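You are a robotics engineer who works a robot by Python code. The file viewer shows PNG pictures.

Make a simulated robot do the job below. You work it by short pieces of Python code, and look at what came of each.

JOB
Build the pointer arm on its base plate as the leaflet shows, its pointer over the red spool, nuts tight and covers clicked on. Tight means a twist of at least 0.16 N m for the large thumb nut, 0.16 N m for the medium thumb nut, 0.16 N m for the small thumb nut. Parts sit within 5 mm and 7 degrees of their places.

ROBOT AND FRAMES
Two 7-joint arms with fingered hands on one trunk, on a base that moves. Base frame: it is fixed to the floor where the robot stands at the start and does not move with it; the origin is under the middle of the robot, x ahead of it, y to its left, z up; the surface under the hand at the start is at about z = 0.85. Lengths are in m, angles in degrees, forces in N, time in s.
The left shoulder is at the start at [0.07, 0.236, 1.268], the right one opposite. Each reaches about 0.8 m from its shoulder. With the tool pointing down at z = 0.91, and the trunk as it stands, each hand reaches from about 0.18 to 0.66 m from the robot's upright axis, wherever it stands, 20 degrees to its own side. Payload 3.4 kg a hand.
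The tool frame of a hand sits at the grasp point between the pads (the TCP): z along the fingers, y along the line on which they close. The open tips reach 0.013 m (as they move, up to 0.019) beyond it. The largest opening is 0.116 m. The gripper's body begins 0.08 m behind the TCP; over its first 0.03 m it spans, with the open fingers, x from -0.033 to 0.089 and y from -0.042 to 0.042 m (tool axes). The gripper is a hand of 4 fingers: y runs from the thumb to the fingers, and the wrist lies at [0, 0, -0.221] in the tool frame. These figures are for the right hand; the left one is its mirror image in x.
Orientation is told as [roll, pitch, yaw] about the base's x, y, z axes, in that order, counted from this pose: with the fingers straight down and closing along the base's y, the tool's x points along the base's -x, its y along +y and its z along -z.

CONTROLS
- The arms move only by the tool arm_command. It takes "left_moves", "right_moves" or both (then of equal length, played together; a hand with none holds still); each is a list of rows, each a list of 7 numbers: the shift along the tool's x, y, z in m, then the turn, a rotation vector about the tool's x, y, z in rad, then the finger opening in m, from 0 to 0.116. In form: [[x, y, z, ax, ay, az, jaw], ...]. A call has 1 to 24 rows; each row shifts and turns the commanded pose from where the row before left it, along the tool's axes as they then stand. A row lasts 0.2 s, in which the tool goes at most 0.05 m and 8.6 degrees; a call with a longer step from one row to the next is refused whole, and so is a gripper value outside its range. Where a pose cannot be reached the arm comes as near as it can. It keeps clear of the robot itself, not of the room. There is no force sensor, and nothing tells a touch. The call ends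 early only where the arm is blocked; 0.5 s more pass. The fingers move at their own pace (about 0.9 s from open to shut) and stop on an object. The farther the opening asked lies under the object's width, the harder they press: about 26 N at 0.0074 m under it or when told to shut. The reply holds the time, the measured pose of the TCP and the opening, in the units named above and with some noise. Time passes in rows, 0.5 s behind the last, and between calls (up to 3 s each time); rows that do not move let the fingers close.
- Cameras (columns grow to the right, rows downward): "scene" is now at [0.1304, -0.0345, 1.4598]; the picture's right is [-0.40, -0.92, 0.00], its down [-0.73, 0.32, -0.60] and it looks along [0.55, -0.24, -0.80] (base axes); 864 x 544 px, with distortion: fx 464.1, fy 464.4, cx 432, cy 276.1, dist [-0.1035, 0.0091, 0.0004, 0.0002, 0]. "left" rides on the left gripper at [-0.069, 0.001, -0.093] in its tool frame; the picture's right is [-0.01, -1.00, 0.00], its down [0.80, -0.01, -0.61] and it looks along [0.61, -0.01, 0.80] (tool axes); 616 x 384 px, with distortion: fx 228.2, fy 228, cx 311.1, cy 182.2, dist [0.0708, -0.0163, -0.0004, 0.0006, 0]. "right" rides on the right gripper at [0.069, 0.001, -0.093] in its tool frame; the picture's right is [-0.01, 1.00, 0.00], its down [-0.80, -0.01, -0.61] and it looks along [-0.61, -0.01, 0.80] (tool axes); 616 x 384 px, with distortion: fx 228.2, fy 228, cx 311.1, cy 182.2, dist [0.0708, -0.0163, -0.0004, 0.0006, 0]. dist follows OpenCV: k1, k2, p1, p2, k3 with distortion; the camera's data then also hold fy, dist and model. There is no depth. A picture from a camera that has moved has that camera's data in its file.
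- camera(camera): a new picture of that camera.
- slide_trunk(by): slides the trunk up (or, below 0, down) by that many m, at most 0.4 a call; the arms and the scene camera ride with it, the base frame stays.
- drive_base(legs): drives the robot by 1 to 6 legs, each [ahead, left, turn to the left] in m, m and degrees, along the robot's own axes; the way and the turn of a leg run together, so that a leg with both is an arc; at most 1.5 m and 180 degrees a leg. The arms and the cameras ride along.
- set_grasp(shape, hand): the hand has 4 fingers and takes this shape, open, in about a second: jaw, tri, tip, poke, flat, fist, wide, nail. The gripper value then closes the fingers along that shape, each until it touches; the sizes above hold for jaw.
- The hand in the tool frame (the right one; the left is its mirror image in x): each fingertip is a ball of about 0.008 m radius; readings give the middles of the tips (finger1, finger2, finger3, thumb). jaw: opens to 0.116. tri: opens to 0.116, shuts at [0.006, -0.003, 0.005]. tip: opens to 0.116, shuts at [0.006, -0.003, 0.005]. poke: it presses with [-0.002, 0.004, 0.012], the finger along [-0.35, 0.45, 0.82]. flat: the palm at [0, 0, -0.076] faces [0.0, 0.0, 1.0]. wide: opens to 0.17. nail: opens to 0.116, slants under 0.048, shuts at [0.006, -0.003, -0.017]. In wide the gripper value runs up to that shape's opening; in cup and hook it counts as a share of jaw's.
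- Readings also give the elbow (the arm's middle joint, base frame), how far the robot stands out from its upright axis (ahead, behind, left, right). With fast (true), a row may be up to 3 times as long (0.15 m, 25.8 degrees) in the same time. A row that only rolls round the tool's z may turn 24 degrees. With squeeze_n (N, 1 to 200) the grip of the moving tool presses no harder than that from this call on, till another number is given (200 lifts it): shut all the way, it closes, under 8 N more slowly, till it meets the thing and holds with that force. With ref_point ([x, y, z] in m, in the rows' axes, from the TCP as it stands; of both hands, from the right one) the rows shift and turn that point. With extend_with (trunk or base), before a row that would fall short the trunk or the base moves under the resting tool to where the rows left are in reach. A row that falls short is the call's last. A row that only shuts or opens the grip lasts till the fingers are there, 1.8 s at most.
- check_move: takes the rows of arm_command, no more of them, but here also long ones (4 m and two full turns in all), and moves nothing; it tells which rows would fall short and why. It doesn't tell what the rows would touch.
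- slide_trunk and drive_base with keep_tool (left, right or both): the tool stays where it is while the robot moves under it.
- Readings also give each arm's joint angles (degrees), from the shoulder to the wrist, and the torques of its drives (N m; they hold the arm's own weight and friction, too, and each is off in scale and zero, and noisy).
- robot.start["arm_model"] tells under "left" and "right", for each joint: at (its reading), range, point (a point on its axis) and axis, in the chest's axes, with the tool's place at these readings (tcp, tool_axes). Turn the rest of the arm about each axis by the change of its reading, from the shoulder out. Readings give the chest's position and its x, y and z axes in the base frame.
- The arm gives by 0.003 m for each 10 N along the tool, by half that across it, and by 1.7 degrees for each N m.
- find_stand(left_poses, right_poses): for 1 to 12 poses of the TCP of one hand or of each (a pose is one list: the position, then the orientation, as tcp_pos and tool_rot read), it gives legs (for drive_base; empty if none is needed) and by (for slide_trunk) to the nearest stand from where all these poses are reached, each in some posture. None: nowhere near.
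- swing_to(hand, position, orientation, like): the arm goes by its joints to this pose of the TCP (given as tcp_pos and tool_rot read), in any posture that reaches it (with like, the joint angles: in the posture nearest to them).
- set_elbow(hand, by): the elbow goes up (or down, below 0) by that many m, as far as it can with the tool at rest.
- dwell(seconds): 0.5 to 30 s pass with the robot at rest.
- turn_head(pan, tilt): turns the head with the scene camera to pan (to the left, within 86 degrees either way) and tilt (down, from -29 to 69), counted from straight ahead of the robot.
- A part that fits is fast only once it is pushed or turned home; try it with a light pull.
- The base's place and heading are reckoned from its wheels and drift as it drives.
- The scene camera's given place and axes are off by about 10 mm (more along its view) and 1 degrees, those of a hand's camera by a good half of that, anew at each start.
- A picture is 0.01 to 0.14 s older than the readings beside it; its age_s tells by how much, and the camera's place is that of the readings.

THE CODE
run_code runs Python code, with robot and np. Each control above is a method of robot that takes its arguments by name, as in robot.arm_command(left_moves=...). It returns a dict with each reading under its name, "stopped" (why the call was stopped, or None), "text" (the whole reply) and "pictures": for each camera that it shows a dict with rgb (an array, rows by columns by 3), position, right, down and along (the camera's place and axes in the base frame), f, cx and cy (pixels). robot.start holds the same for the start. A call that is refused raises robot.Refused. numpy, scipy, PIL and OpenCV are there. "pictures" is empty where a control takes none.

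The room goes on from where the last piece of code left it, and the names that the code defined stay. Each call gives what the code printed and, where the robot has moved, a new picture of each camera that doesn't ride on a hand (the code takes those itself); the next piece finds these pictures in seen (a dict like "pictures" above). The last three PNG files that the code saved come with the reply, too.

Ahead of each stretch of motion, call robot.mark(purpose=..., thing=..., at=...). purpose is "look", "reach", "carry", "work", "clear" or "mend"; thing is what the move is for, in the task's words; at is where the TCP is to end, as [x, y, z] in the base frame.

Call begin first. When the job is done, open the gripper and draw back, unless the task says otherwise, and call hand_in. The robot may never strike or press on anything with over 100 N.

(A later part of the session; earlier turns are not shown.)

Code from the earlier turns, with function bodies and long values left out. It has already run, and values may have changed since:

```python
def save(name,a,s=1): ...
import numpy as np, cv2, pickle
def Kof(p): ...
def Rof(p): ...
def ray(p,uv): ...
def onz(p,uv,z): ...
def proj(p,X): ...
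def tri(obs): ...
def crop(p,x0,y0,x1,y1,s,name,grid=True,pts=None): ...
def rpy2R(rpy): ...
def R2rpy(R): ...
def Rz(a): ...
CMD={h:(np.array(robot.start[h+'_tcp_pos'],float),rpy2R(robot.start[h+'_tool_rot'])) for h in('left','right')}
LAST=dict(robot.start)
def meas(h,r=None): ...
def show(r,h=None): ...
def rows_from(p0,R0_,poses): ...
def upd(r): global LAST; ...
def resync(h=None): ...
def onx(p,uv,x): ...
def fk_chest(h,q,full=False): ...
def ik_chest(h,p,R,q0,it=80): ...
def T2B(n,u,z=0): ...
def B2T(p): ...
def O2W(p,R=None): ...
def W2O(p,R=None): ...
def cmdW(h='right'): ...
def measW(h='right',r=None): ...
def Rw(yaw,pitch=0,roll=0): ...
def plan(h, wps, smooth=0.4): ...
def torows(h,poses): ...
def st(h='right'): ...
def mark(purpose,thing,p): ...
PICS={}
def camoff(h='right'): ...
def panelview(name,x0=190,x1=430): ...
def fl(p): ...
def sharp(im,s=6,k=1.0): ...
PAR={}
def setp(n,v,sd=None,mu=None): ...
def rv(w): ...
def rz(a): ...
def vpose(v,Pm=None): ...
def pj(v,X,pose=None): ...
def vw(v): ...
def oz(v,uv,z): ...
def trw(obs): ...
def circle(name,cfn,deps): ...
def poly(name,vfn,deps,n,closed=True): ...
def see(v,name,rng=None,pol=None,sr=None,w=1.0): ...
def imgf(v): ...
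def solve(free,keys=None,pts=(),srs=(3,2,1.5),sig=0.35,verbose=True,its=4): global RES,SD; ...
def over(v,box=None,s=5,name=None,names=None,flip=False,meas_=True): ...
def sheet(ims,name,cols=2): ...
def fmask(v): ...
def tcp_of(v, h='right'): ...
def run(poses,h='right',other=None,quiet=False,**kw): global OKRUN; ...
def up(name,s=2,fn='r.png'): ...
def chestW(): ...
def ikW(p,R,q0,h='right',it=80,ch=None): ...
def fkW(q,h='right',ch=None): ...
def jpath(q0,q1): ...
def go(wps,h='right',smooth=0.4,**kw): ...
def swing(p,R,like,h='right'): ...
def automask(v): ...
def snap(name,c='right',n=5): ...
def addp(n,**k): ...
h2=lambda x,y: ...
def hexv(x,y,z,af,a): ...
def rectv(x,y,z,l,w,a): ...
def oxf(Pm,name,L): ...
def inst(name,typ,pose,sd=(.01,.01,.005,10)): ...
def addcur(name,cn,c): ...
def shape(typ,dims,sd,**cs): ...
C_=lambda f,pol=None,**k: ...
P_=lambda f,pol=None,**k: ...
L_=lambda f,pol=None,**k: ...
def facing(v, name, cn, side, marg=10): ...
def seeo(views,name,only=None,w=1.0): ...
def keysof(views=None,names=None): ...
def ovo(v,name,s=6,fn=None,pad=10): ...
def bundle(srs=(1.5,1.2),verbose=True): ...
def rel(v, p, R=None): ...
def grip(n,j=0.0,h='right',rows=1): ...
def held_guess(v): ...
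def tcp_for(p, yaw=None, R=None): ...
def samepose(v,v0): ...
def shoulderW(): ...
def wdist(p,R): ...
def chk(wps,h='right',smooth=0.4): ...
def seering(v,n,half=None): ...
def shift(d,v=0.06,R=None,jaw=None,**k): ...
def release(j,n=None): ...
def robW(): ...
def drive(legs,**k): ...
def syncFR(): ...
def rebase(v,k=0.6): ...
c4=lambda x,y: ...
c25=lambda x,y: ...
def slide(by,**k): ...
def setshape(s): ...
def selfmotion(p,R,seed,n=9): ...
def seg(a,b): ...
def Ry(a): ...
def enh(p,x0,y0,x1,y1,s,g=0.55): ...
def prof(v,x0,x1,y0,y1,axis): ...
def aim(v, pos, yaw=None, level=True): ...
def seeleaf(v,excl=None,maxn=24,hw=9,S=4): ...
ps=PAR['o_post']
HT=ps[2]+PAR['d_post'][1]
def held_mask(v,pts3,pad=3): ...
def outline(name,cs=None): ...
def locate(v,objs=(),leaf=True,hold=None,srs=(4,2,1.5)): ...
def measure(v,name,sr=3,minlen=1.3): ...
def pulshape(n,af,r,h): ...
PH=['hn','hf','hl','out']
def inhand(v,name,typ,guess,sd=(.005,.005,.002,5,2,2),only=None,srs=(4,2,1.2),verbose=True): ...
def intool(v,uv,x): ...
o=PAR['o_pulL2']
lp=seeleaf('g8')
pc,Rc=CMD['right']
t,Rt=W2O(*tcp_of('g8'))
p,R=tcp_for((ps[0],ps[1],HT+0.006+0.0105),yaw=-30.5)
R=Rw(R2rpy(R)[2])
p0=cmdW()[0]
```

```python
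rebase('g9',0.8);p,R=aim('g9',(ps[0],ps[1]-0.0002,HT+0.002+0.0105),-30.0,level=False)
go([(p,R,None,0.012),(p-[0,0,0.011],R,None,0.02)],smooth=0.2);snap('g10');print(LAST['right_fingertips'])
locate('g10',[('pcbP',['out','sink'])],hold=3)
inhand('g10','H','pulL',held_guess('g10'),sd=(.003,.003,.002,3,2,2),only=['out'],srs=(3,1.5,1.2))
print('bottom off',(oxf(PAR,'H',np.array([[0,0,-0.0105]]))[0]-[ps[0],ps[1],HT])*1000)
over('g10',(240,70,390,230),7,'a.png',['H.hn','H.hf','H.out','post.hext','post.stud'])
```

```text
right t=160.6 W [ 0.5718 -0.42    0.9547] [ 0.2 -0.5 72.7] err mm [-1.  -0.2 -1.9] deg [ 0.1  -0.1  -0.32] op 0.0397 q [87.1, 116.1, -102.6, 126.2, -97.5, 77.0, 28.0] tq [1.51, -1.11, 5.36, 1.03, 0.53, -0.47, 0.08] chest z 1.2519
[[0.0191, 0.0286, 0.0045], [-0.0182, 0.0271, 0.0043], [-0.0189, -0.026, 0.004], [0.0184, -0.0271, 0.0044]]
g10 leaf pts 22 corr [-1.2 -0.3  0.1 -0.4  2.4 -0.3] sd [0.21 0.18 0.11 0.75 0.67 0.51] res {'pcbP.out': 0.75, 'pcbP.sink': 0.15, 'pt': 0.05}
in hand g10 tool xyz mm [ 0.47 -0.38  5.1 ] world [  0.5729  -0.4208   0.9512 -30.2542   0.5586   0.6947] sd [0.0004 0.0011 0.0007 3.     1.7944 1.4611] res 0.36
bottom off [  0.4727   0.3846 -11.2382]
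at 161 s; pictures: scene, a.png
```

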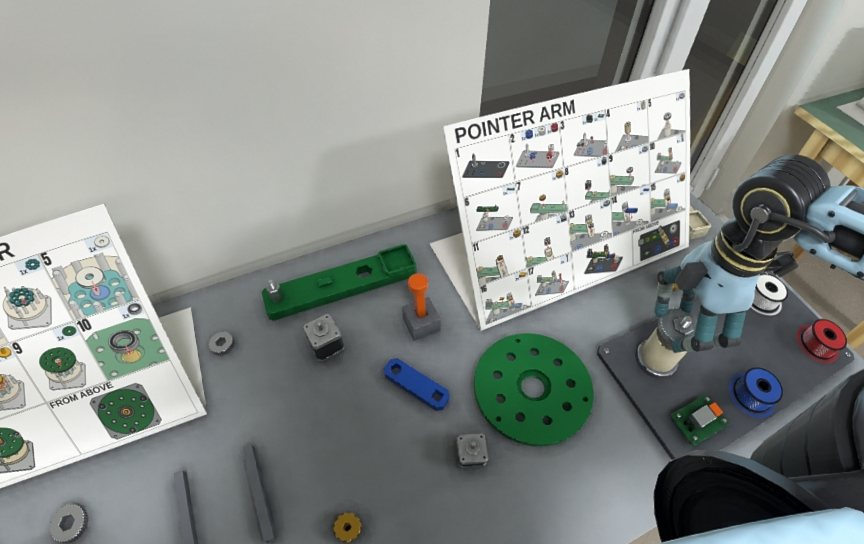

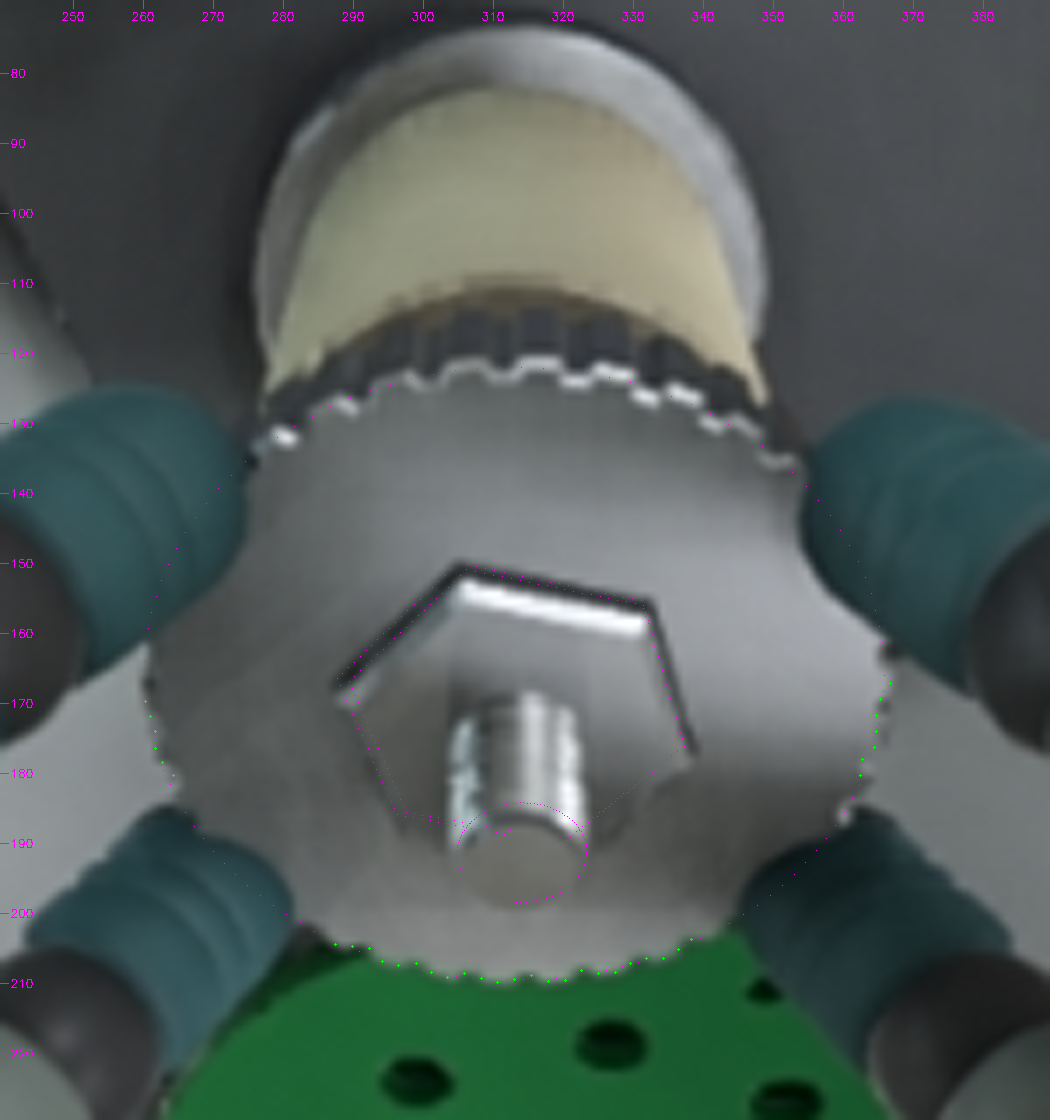

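```python
rebase('g10',0.5);shift([0,0,-0.0185],v=0.03);snap('g11')
locate('g11',[('pcbP',['out','sink'])],hold=3);print(tcp_of('g11')[0]-[0,0,0.004])
sheet([crop(PICS['v1'],105,0,290,245,4,None),crop(PICS['S10'],255,235,425,330,5,None)],'a.png');sheet([crop(PICS['b1'],0,0,165,125,5,None),crop(PICS['r0'],0,135,230,230,4,None),crop(PICS['g11'],240,70,390,270,3,None),crop(PICS['v0'],130,90,330,200,4,None)],'b.png')
```

```text
right t=162.2 W [ 0.5721 -0.4204  0.9384] [ 0.1 -0.5 72.7] err mm [-0.7 -0.1  0.6] deg [ 0.06 -0.3  -0.21] op 0.0395 q [86.6, 115.5, -105.1, 125.4, -99.1, 74.3, 28.2] tq [0.52, 0.3, 3.09, 1.51, 0.74, 0.24, 0.04] chest z 1.2492
g11 leaf pts 23 corr [-0.1  0.8  0.7  0.6  1.5 -0.7] sd [0.21 0.17 0.1  0.75 0.65 0.51] res {'pcbP.out': 0.34, 'pcbP.sink': 0.31, 'pt': 0.06}
[ 0.572  -0.4202  0.9352]
at 162 s; pictures: scene, a.png, b.png
```

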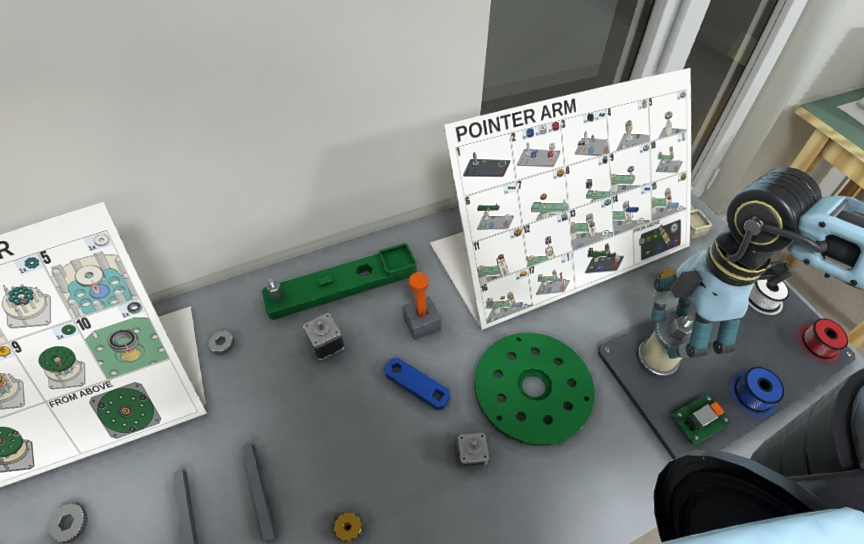

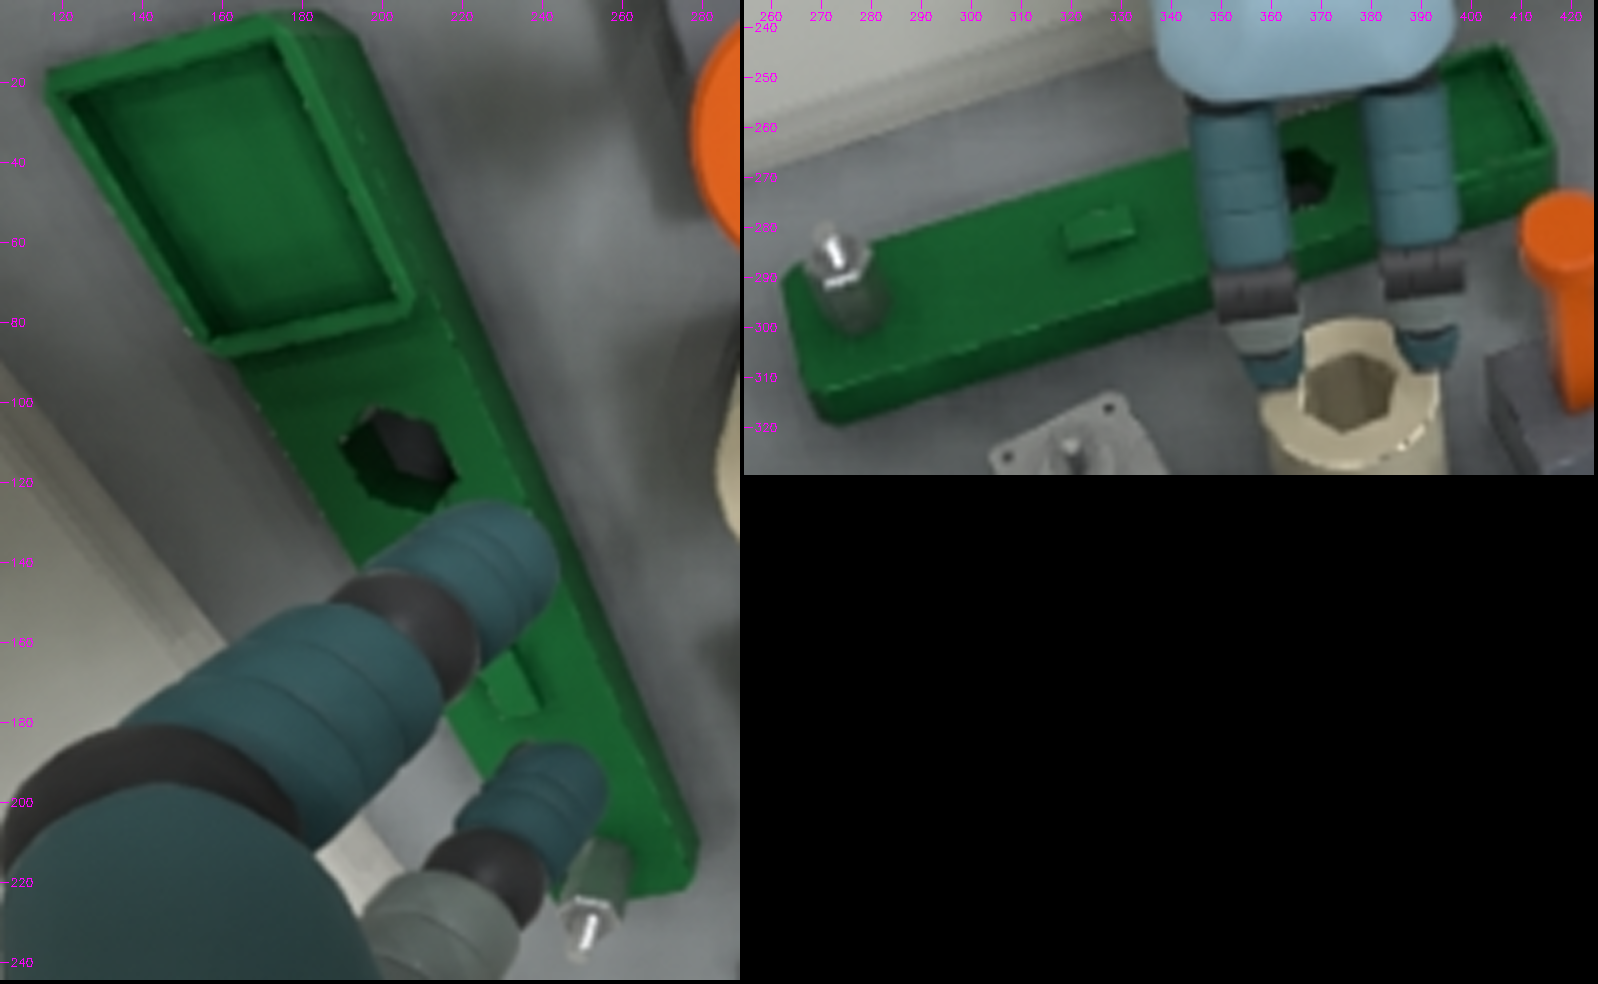

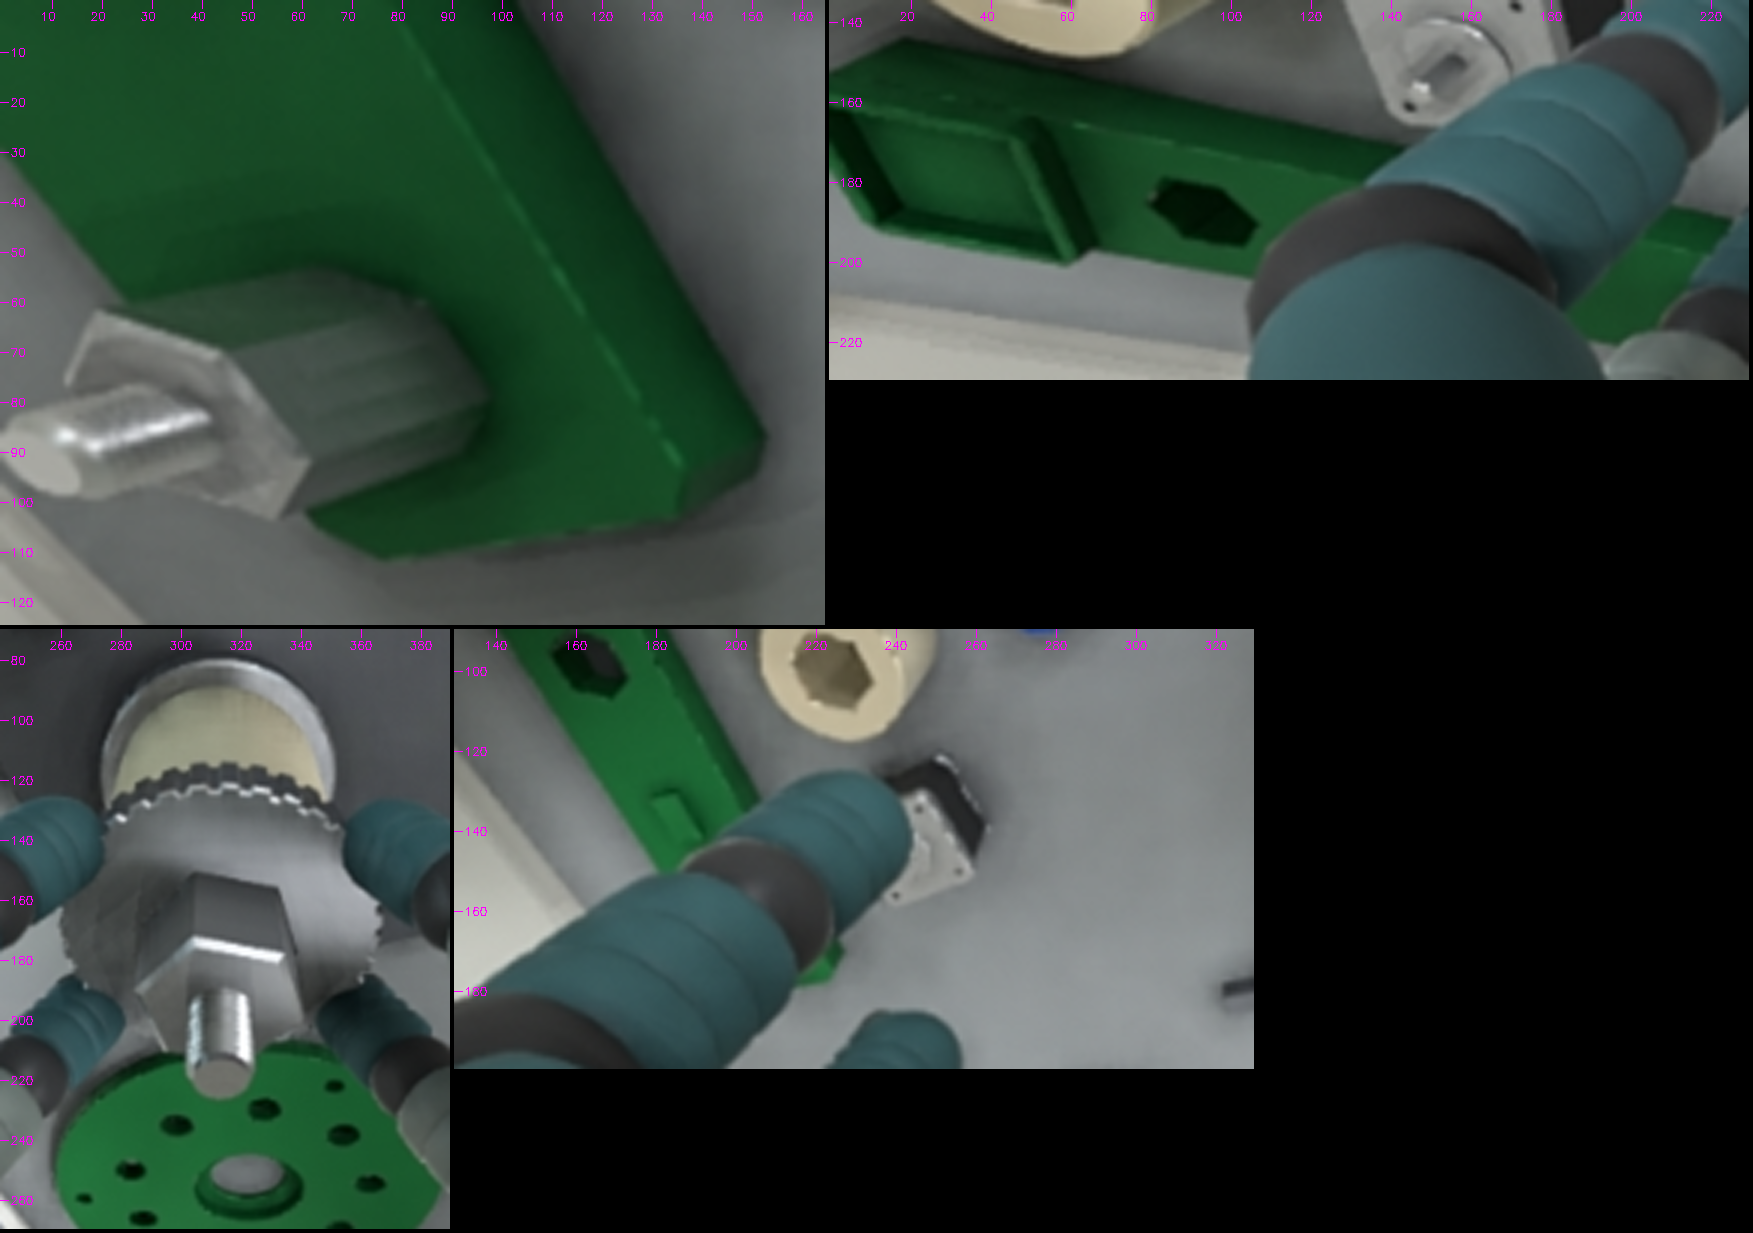

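```python
for v,objs in(('v0',['ptr','pulL']),):
    seeo(v,'sleeve');seeo(v,'ptr');solve(['v_'+v],keys=keysof([v]),srs=(3,1.5))
print('hole',trw([('v1',(204.3,114.3)),('r0',(92.7,187.3)),('S12',(364.3,270.3)),('v0',(163.3,98))]))
print('stud',trw([('v1',(250,238)),('b1',(8.5,92)),('S10',(271,281.5))]))
print('hexc',trw([('b1',(19.5,61.5)),('S10',(278.5,281.5))]), trw([('b1',(62,91.5)),('S10',(271,292.5))]))
print('pocket corners',trw([('v1',(157.5,88)),('r0',(59.5,200.5))]),trw([('v1',(207,77)),('r0',(45.5,168.5))]),trw([('v1',(116,18.5)),('r0',(10,191.5)),('S10',(406,243.5))]))
print('end',trw([('b1',(135,103)),('v1',(276,221.5)),('S10',(262.5,290.5))]) ,oz('b1',[(135,103),(136.5,93),(76.5,111.5),(82,6)],0.868),oz('b1',[(153,87),(105,0)],0.848))
print('rib',oz('S10',[(318,280),(331,275.5),(333,281),(320,285)],0.873),trw([('v1',(233,179.5)),('S10',(318,280))]))
print('wall',oz('v1',[(20,133),(105,195)],0.848),oz('r0',[(0,208),(100,223)],0.848))
```

```text
med|r| {'v0': 0.08}
hole (array([ 0.8923, -0.0887,  0.8686]), [array([ 0.2, -0.2]), array([0.2, 0.6]), array([0.3, 0.2]), array([0.1, 0.1])])
stud (array([0.8981, 0.0524, 0.9091]), [array([-0.1,  0.1]), array([-0.1, -0.9]), array([-0.2,  0. ])])
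hexc (array([0.9244, 0.0428, 0.8716]), [array([0.5, 2.9]), array([1. , 0.2])]) (array([0.8918, 0.0582, 0.8926]), [array([-0.3, -0.5]), array([-0.2,  0. ])])
pocket corners (array([ 0.9129, -0.121 ,  0.878 ]), [array([ 0.3, -0.3]), array([0.1, 0.3])]) (array([ 0.8673, -0.1192,  0.8766]), [array([ 0.7, -0.7]), array([0.3, 0.8])]) (array([ 0.9117, -0.1686,  0.8768]), [array([-0.4,  1. ]), array([-0. , -0.1]), array([0.3, 0.2])])
end (array([0.8815, 0.0695, 0.8824]), [array([-26.1,  -0.6]), array([-4.8,  6.5]), array([ 4.3, 13.6])]) [[0.8785 0.0751 0.868 ]
 [0.8732 0.0696 0.868 ]
 [0.9196 0.0731 0.868 ]
 [0.8711 0.0257 0.868 ]] [[0.8745 0.0708 0.848 ]
 [0.8711 0.023  0.848 ]]
rib [[ 0.9015 -0.0142  0.873 ]
 [ 0.9017 -0.0355  0.873 ]
 [ 0.8899 -0.0352  0.873 ]
 [ 0.8907 -0.0143  0.873 ]] (array([ 0.8976, -0.0141,  0.8772]), [array([-0.3,  0.2]), array([0.1, 0.2])])
wall [[ 1.1071 -0.1105  0.848 ]
 [ 1.0903 -0.0143  0.848 ]] [[ 0.9844 -0.235   0.848 ]
 [ 0.9857 -0.1179  0.848 ]]
at 162 s; pictures: none, as the robot has not moved
```

```python
def octv(x0,x1,w,c,z): return np.array([[x1-c,-w/2,z],[x1,-w/2+c,z],[x1,w/2-c,z],[x1-c,w/2,z],[x0+c,w/2,z],[x0,w/2-c,z],[x0,-w/2+c,z],[x0+c,-w/2,z]])
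GP=[1,.35,1]
# dims: 0 AF,1 width,2 thick,3 post x,4 post AF,5 post h,6 stud h,7 rib x,8 rib l,9 rib w,10 rib h,11 pocket x,12 pocket outer,13 pocket h,14 end x,15 pocket inner
def linkshape(n,d,col,sd=0.003):
    shape(n,d,[sd]*len(d),hex=P_(lambda d:hexv(0,0,-.001,d[0],0),1),
     hl=P_(lambda d:hexv(0,0,-d[2]+.001,d[0],0),None,side='far',opt=1,inside='hex'),
     top=P_(lambda d:octv(d[11]+d[12]/2,d[14],d[1],.005,-.0007)[:4].tolist()+[[d[11]+d[12]/2,d[1]/2,-.0007],[d[11]+d[12]/2,-d[1]/2,-.0007]],col,side='far'),
     bot=P_(lambda d:octv(d[11]-d[12]/2,d[14],d[1],.005,-d[2]+.0007),col,side='near'),
     ph=P_(lambda d:hexv(d[3],0,d[5]-.001,d[4],0),-1),pb=P_(lambda d:hexv(d[3],0,0,d[4],0),None,side='near',opt=1),stud=C_(lambda d:(d[3],0,d[6],.0035),-1,side='far',opt=1),
     rib=P_(lambda d:rectv(d[7],0,d[10],d[8],d[9],0),-1,opt=1),ribb=P_(lambda d:rectv(d[7],0,0,d[8],d[9],0),1,side='near',opt=1),
     pko=P_(lambda d:rectv(d[11],0,d[13],d[12],d[12],0),None,side='far',opt=1),pki=P_(lambda d:rectv(d[11],0,d[13],d[15],d[15],0),1,opt=1))
linkshape('arm',[.0243,.05,.020,.141,.0165,.026,.041,.064,.022,.010,.007,-.056,.048,.009,.163,.042],GP)
inst('arm','arm',[.8923,-.0887,.8686,87.6])
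rebase('g11',0.3);p0=cmdW()[0];mark('clear','large pulley',p0+[0,0,0.06]);release(0.06)
gp=oxf(PAR,'arm',np.array([[0.042,0,0]]))[0];mark('reach','green upper arm',(gp[0],gp[1],0.8655))
go([(p0+[0,0,0.058],None,None,0.15),((0.64,-0.25,1.01),Rw(130)),((0.72,-0.08,1.02),Rw(212)),((0.85,-0.047,0.99),Rw(260),0.068),((gp[0]-0.002,gp[1],0.935),Rw(267.6),0.068,0.12)]);snap('a1');snap('S14','scene');up('a1')
```

```text
right t=171.2 W [ 0.8904 -0.0455  0.9368] [  0.2  -0.1 -92.3] err mm [-1.7  1.2  1.8] deg [-0.11 -0.2   0.11] op 0.0662 q [82.4, 12.1, -95.2, 52.6, -92.1, 79.9, -136.5] tq [15.02, 0.0, 4.97, -0.11, 0.12, 0.07, 0.11] chest z 1.2506
at 171 s; pictures: scene, r.png
```

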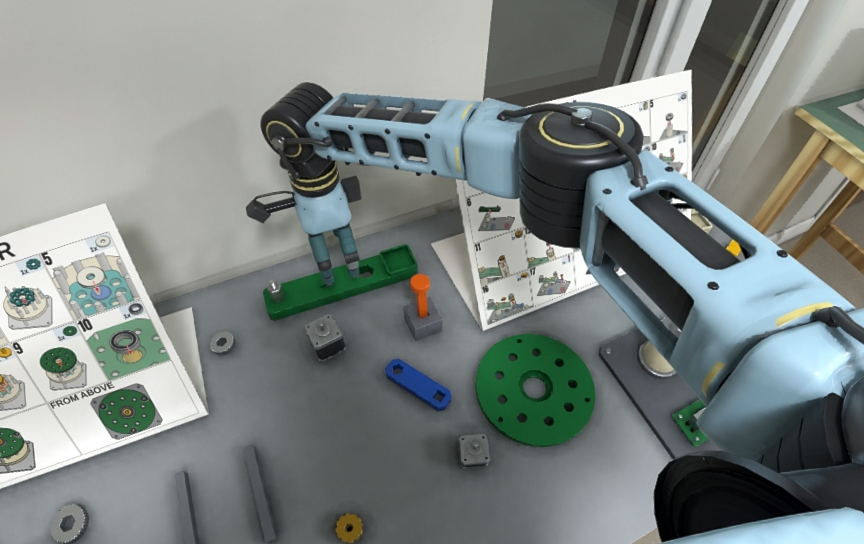

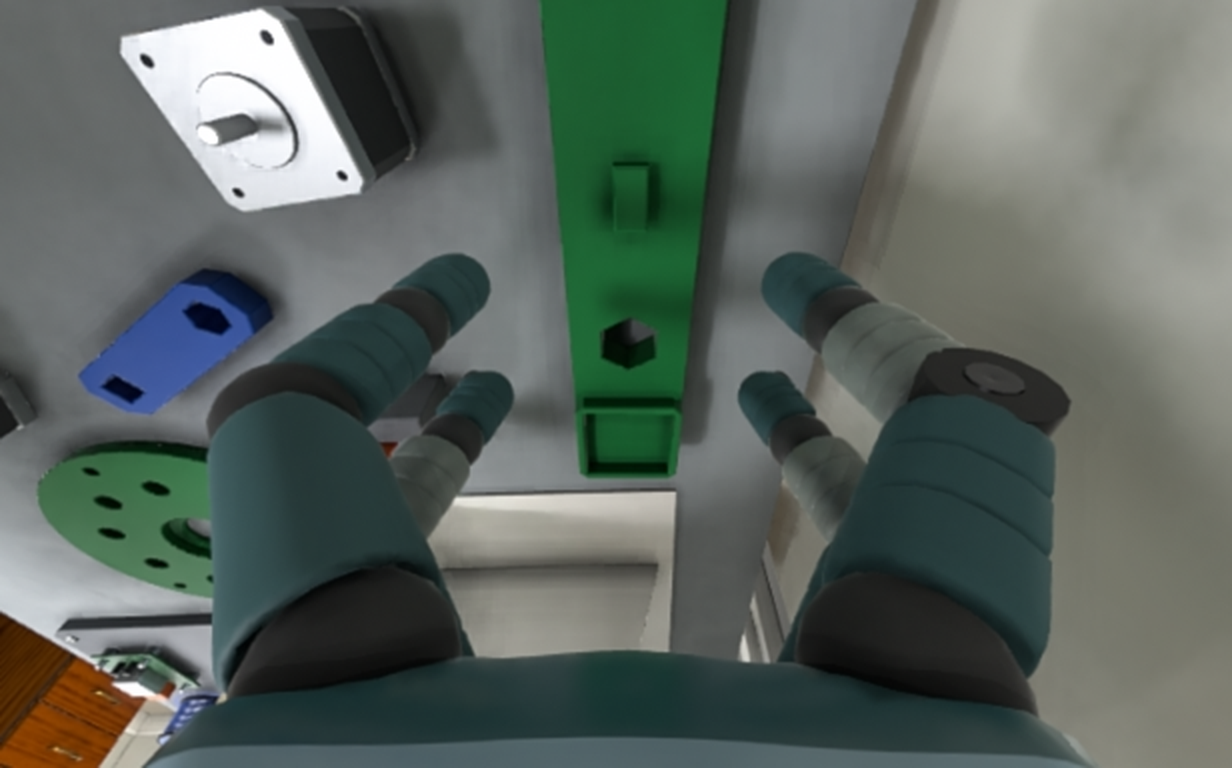

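```python
import inspect
up('a1',2,'r.png');print(PAR['d_arm'],PAR['o_arm'])
ovo('a1','arm',4,'o.png')
save('s.png',PICS['S14']['rgb'],1.5)
```

```text
[ 0.0243  0.05    0.02    0.141   0.0165  0.026   0.041   0.064   0.022   0.01    0.007  -0.056   0.048   0.009   0.163   0.042 ] [ 0.8923 -0.0887  0.8686 87.6   ]
at 171 s; pictures: r.png, o.png, s.png
```

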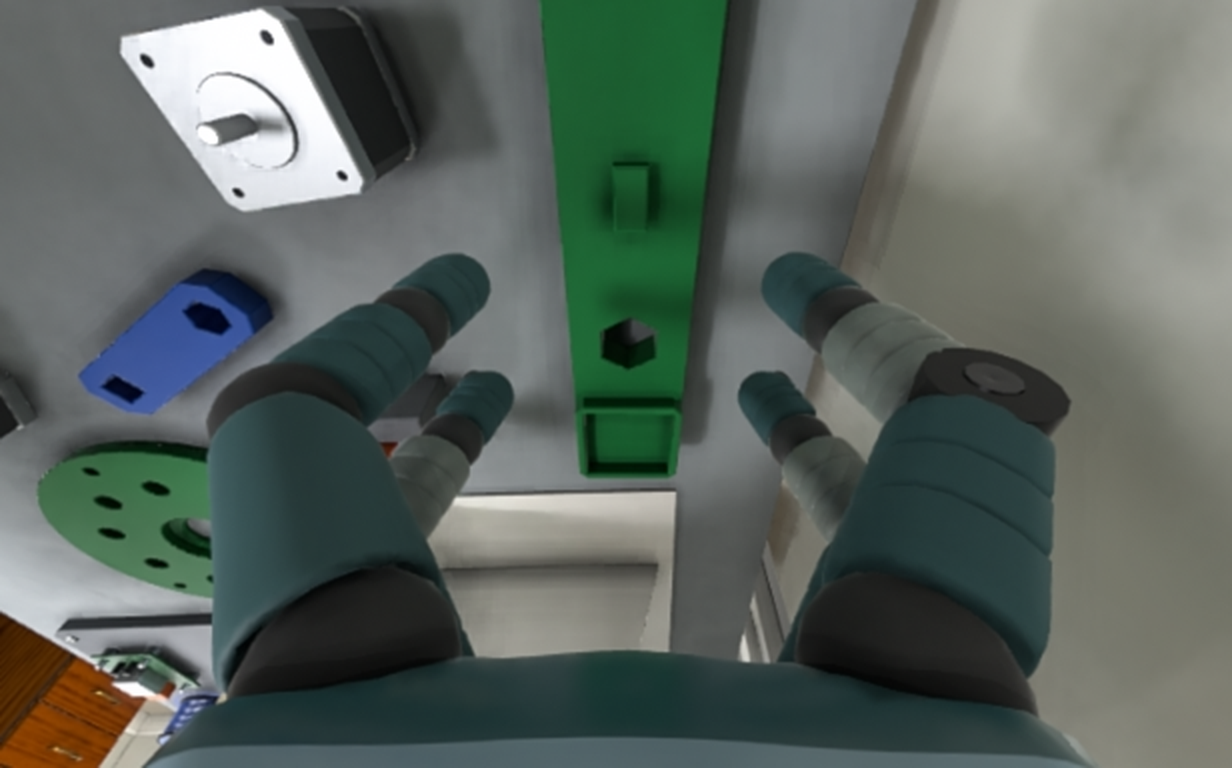

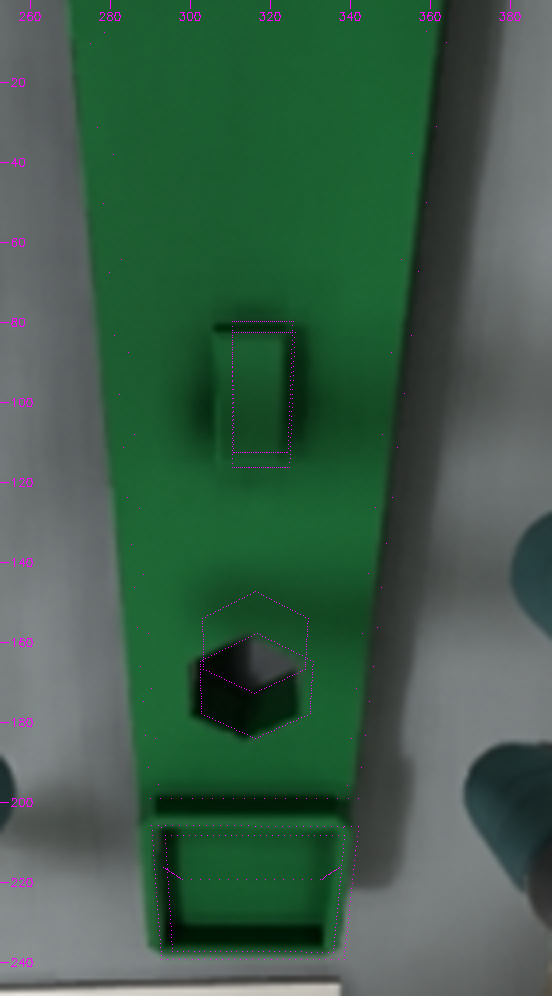

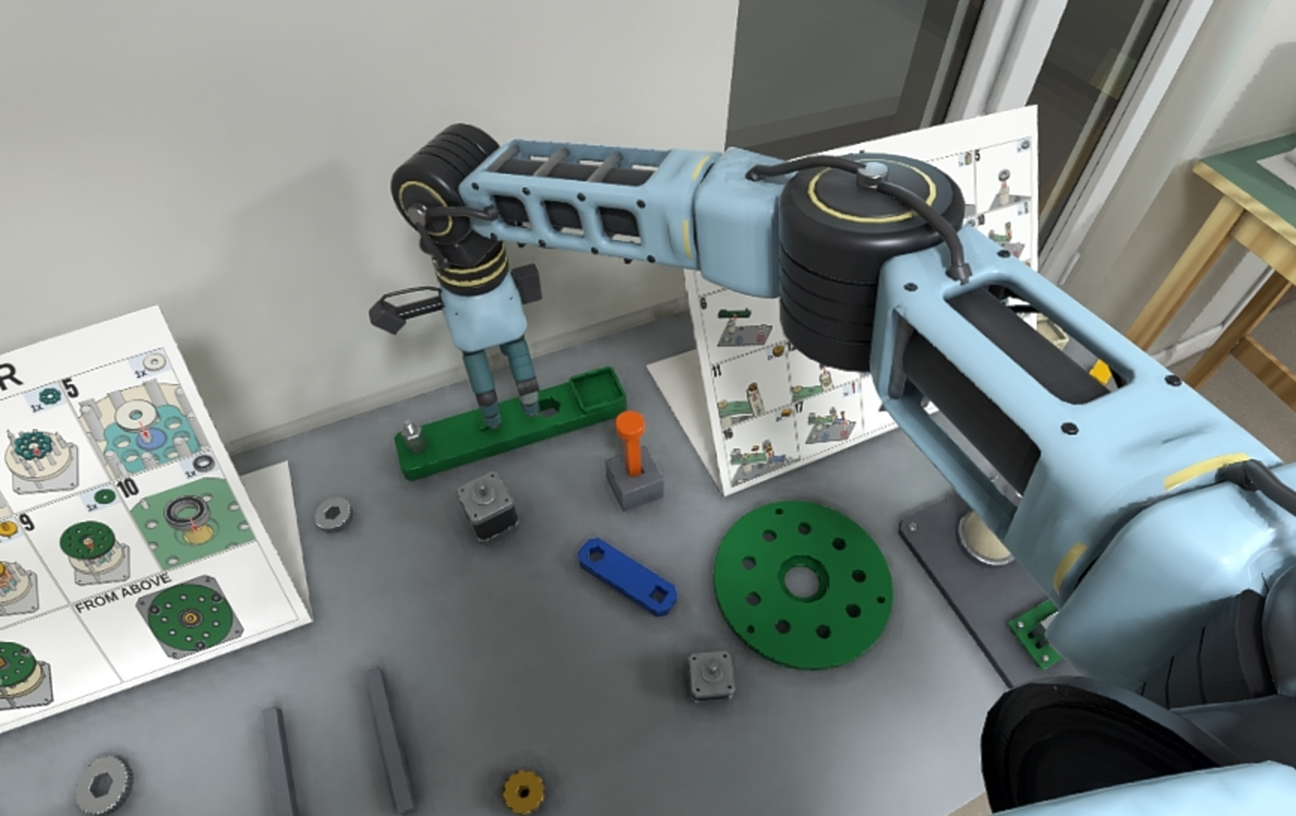

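```python
ims=[ovo(v,'arm',4) for v in ['v1','b1','r0','S12','S14']]
for v,i in zip(['v1','b1','r0','S12','S14'],ims):print(v,i.shape)
sheet([i[:700,:900] for i in ims],'o.png',2)
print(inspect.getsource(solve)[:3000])
```

```text
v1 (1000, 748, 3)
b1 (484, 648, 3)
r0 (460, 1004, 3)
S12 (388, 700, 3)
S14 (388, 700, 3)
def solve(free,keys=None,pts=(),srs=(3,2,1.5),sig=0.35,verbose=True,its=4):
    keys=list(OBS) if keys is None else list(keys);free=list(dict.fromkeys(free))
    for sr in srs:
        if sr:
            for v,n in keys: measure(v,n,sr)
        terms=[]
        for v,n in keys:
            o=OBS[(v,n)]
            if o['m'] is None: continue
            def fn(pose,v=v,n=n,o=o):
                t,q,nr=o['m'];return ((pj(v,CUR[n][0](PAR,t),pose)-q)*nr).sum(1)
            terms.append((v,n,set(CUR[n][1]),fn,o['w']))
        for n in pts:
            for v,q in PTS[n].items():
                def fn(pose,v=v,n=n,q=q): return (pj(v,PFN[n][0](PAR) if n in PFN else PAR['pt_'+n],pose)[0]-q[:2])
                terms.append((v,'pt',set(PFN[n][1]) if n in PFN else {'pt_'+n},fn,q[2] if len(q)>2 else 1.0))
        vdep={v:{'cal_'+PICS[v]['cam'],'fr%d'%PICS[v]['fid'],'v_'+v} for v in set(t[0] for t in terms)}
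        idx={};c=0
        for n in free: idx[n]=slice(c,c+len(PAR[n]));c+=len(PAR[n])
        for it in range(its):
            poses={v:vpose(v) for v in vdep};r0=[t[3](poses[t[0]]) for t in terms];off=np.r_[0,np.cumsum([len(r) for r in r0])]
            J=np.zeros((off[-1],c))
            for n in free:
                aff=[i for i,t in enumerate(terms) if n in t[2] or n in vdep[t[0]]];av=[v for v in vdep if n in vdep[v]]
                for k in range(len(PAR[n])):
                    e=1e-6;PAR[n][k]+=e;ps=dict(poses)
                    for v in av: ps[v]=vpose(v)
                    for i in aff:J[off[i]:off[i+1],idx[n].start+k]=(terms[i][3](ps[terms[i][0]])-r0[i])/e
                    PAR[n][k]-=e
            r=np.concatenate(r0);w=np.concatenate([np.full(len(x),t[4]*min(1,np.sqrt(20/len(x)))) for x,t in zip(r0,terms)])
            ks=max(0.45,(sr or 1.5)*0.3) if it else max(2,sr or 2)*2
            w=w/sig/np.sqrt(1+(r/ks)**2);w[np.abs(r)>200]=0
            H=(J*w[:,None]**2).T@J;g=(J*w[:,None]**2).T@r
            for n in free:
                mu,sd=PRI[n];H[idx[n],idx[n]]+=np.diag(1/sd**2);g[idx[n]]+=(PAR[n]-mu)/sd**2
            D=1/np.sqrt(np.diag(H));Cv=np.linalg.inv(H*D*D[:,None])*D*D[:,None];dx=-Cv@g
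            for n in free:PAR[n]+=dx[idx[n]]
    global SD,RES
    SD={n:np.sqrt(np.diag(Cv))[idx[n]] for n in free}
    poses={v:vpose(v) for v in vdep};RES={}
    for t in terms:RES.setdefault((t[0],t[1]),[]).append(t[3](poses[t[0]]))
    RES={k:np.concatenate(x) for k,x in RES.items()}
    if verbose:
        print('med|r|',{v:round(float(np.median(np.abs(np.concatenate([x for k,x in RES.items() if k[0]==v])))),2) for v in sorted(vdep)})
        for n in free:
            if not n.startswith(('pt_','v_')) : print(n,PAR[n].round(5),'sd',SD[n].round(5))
at 171 s; pictures: o.png
```

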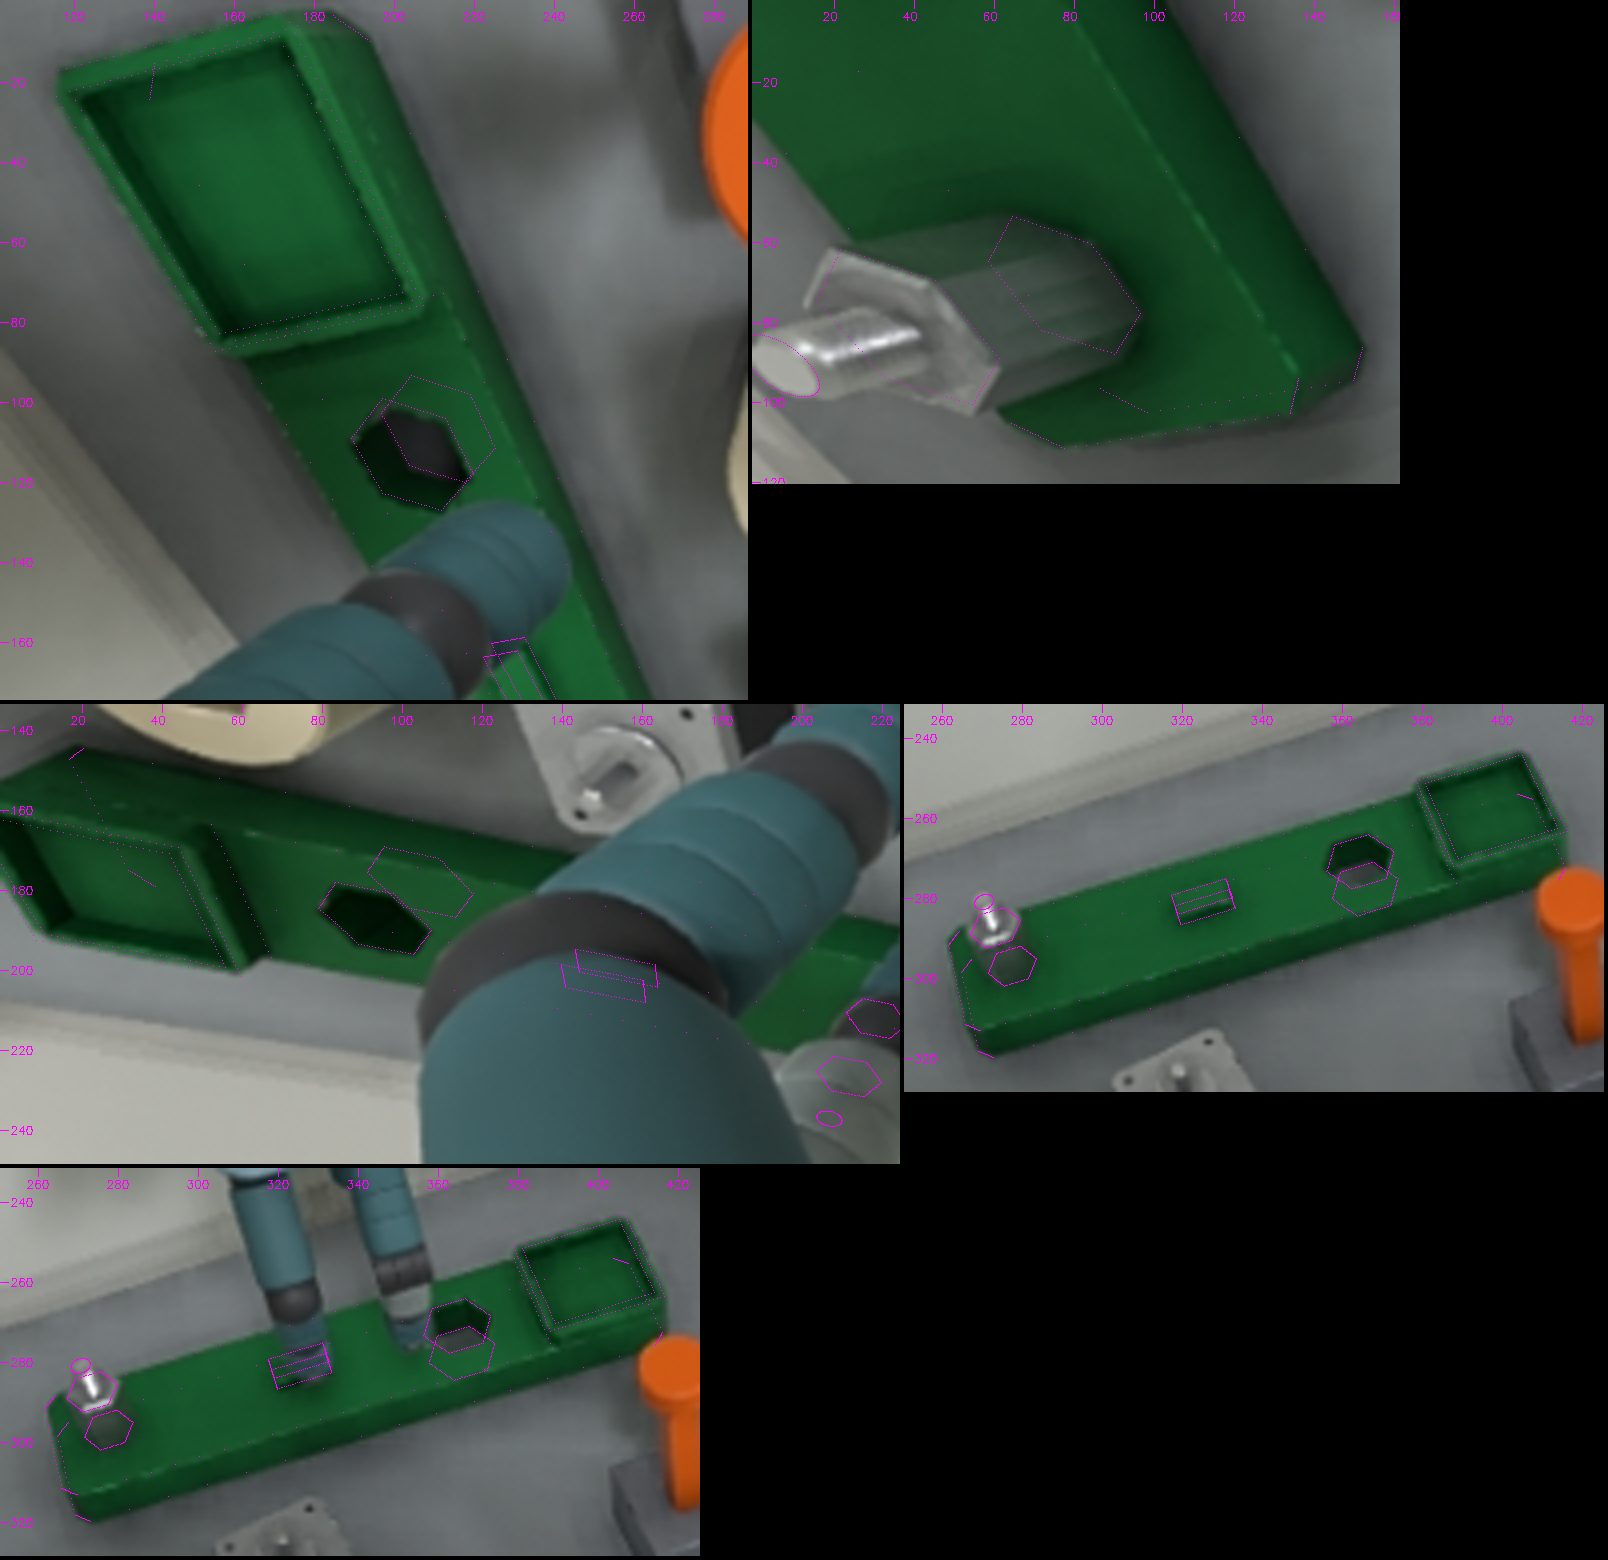

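```python
for v in ['v1','b1','r0']:automask(v)
ks=seeo('a1','arm',['hex','top','pko','pki','hl'])+seeo('v1','arm',['hex','top','bot','pko','pki'])+seeo('b1','arm',['top','bot','ph','stud'])+seeo('r0','arm',['hex','top','bot','pko','pki'])+seeo('S12','arm',['hex','top','bot','ph','pko','pki'])
ks+=seeo('a1','disc',['out'])
solve(['o_arm','v_a1'],keys=ks,srs=(5,3),verbose=False)
solve(['o_arm','d_arm','v_a1'],keys=ks,srs=(3,2,1.5))
print(PAR['v_a1']*1000,SD['v_a1']*1000)
print({k:round(float(np.median(np.abs(x))),2) for k,x in RES.items()})
sheet([ovo('a1','arm',4),ovo('v1','arm',4),ovo('b1','arm',5),ovo('r0','arm',4)],'o.png',2)
t,R=tcp_of('a1');print(t,R2rpy(R),cmdW()[0])
```

```text
med|r| {'S12': 0.26, 'a1': 0.2, 'b1': 0.19, 'r0': 0.21, 'v1': 0.23}
o_arm [ 0.8922 -0.0879  0.8696 87.6451] sd [0.0001 0.0001 0.0001 0.0334]
d_arm [ 0.024   0.0513  0.021   0.1406  0.018   0.0264  0.0398  0.064   0.022   0.01    0.007  -0.0559  0.0504  0.0068  0.1618  0.0429] sd [0.0001 0.0002 0.0002 0.0001 0.0001 0.0001 0.0001 0.003  0.003  0.003  0.003  0.0001 0.0001 0.0001 0.0001 0.0001]
[ 1.9038  0.6049  1.0017  0.4246 -2.0629 -0.3027] [0.1581 0.2474 0.2558 0.9486 0.6041 0.6225]
{('a1', 'arm.hex'): 0.17, ('a1', 'arm.hl'): 0.21, ('a1', 'arm.top'): 0.11, ('a1', 'arm.pko'): 0.21, ('a1', 'arm.pki'): 0.29, ('v1', 'arm.hex'): 0.4, ('v1', 'arm.top'): 0.34, ('v1', 'arm.bot'): 0.36, ('v1', 'arm.pko'): 0.18, ('v1', 'arm.pki'): 0.18, ('b1', 'arm.top'): 0.33, ('b1', 'arm.bot'): 0.52, ('b1', 'arm.ph'): 0.09, ('b1', 'arm.stud'): 0.19, ('r0', 'arm.hex'): 0.15, ('r0', 'arm.top'): 0.22, ('r0', 'arm.bot'): 0.32, ('r0', 'arm.pko'): 0.29, ('r0', 'arm.pki'): 0.18, ('S12', 'arm.hex'): 0.18, ('S12', 'arm.top'): 0.35, ('S12', 'arm.bot'): 0.22, ('S12', 'arm.ph'): 0.24, ('S12', 'arm.pko'): 0.18, ('S12', 'arm.pki'):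 0.16, ('a1', 'disc.out'): 0.15}
[ 0.8927 -0.0449  0.9365] [  0.3134  -0.0832 -92.2928] [ 0.8921 -0.0467  0.935 ]
at 171 s; pictures: o.png
```

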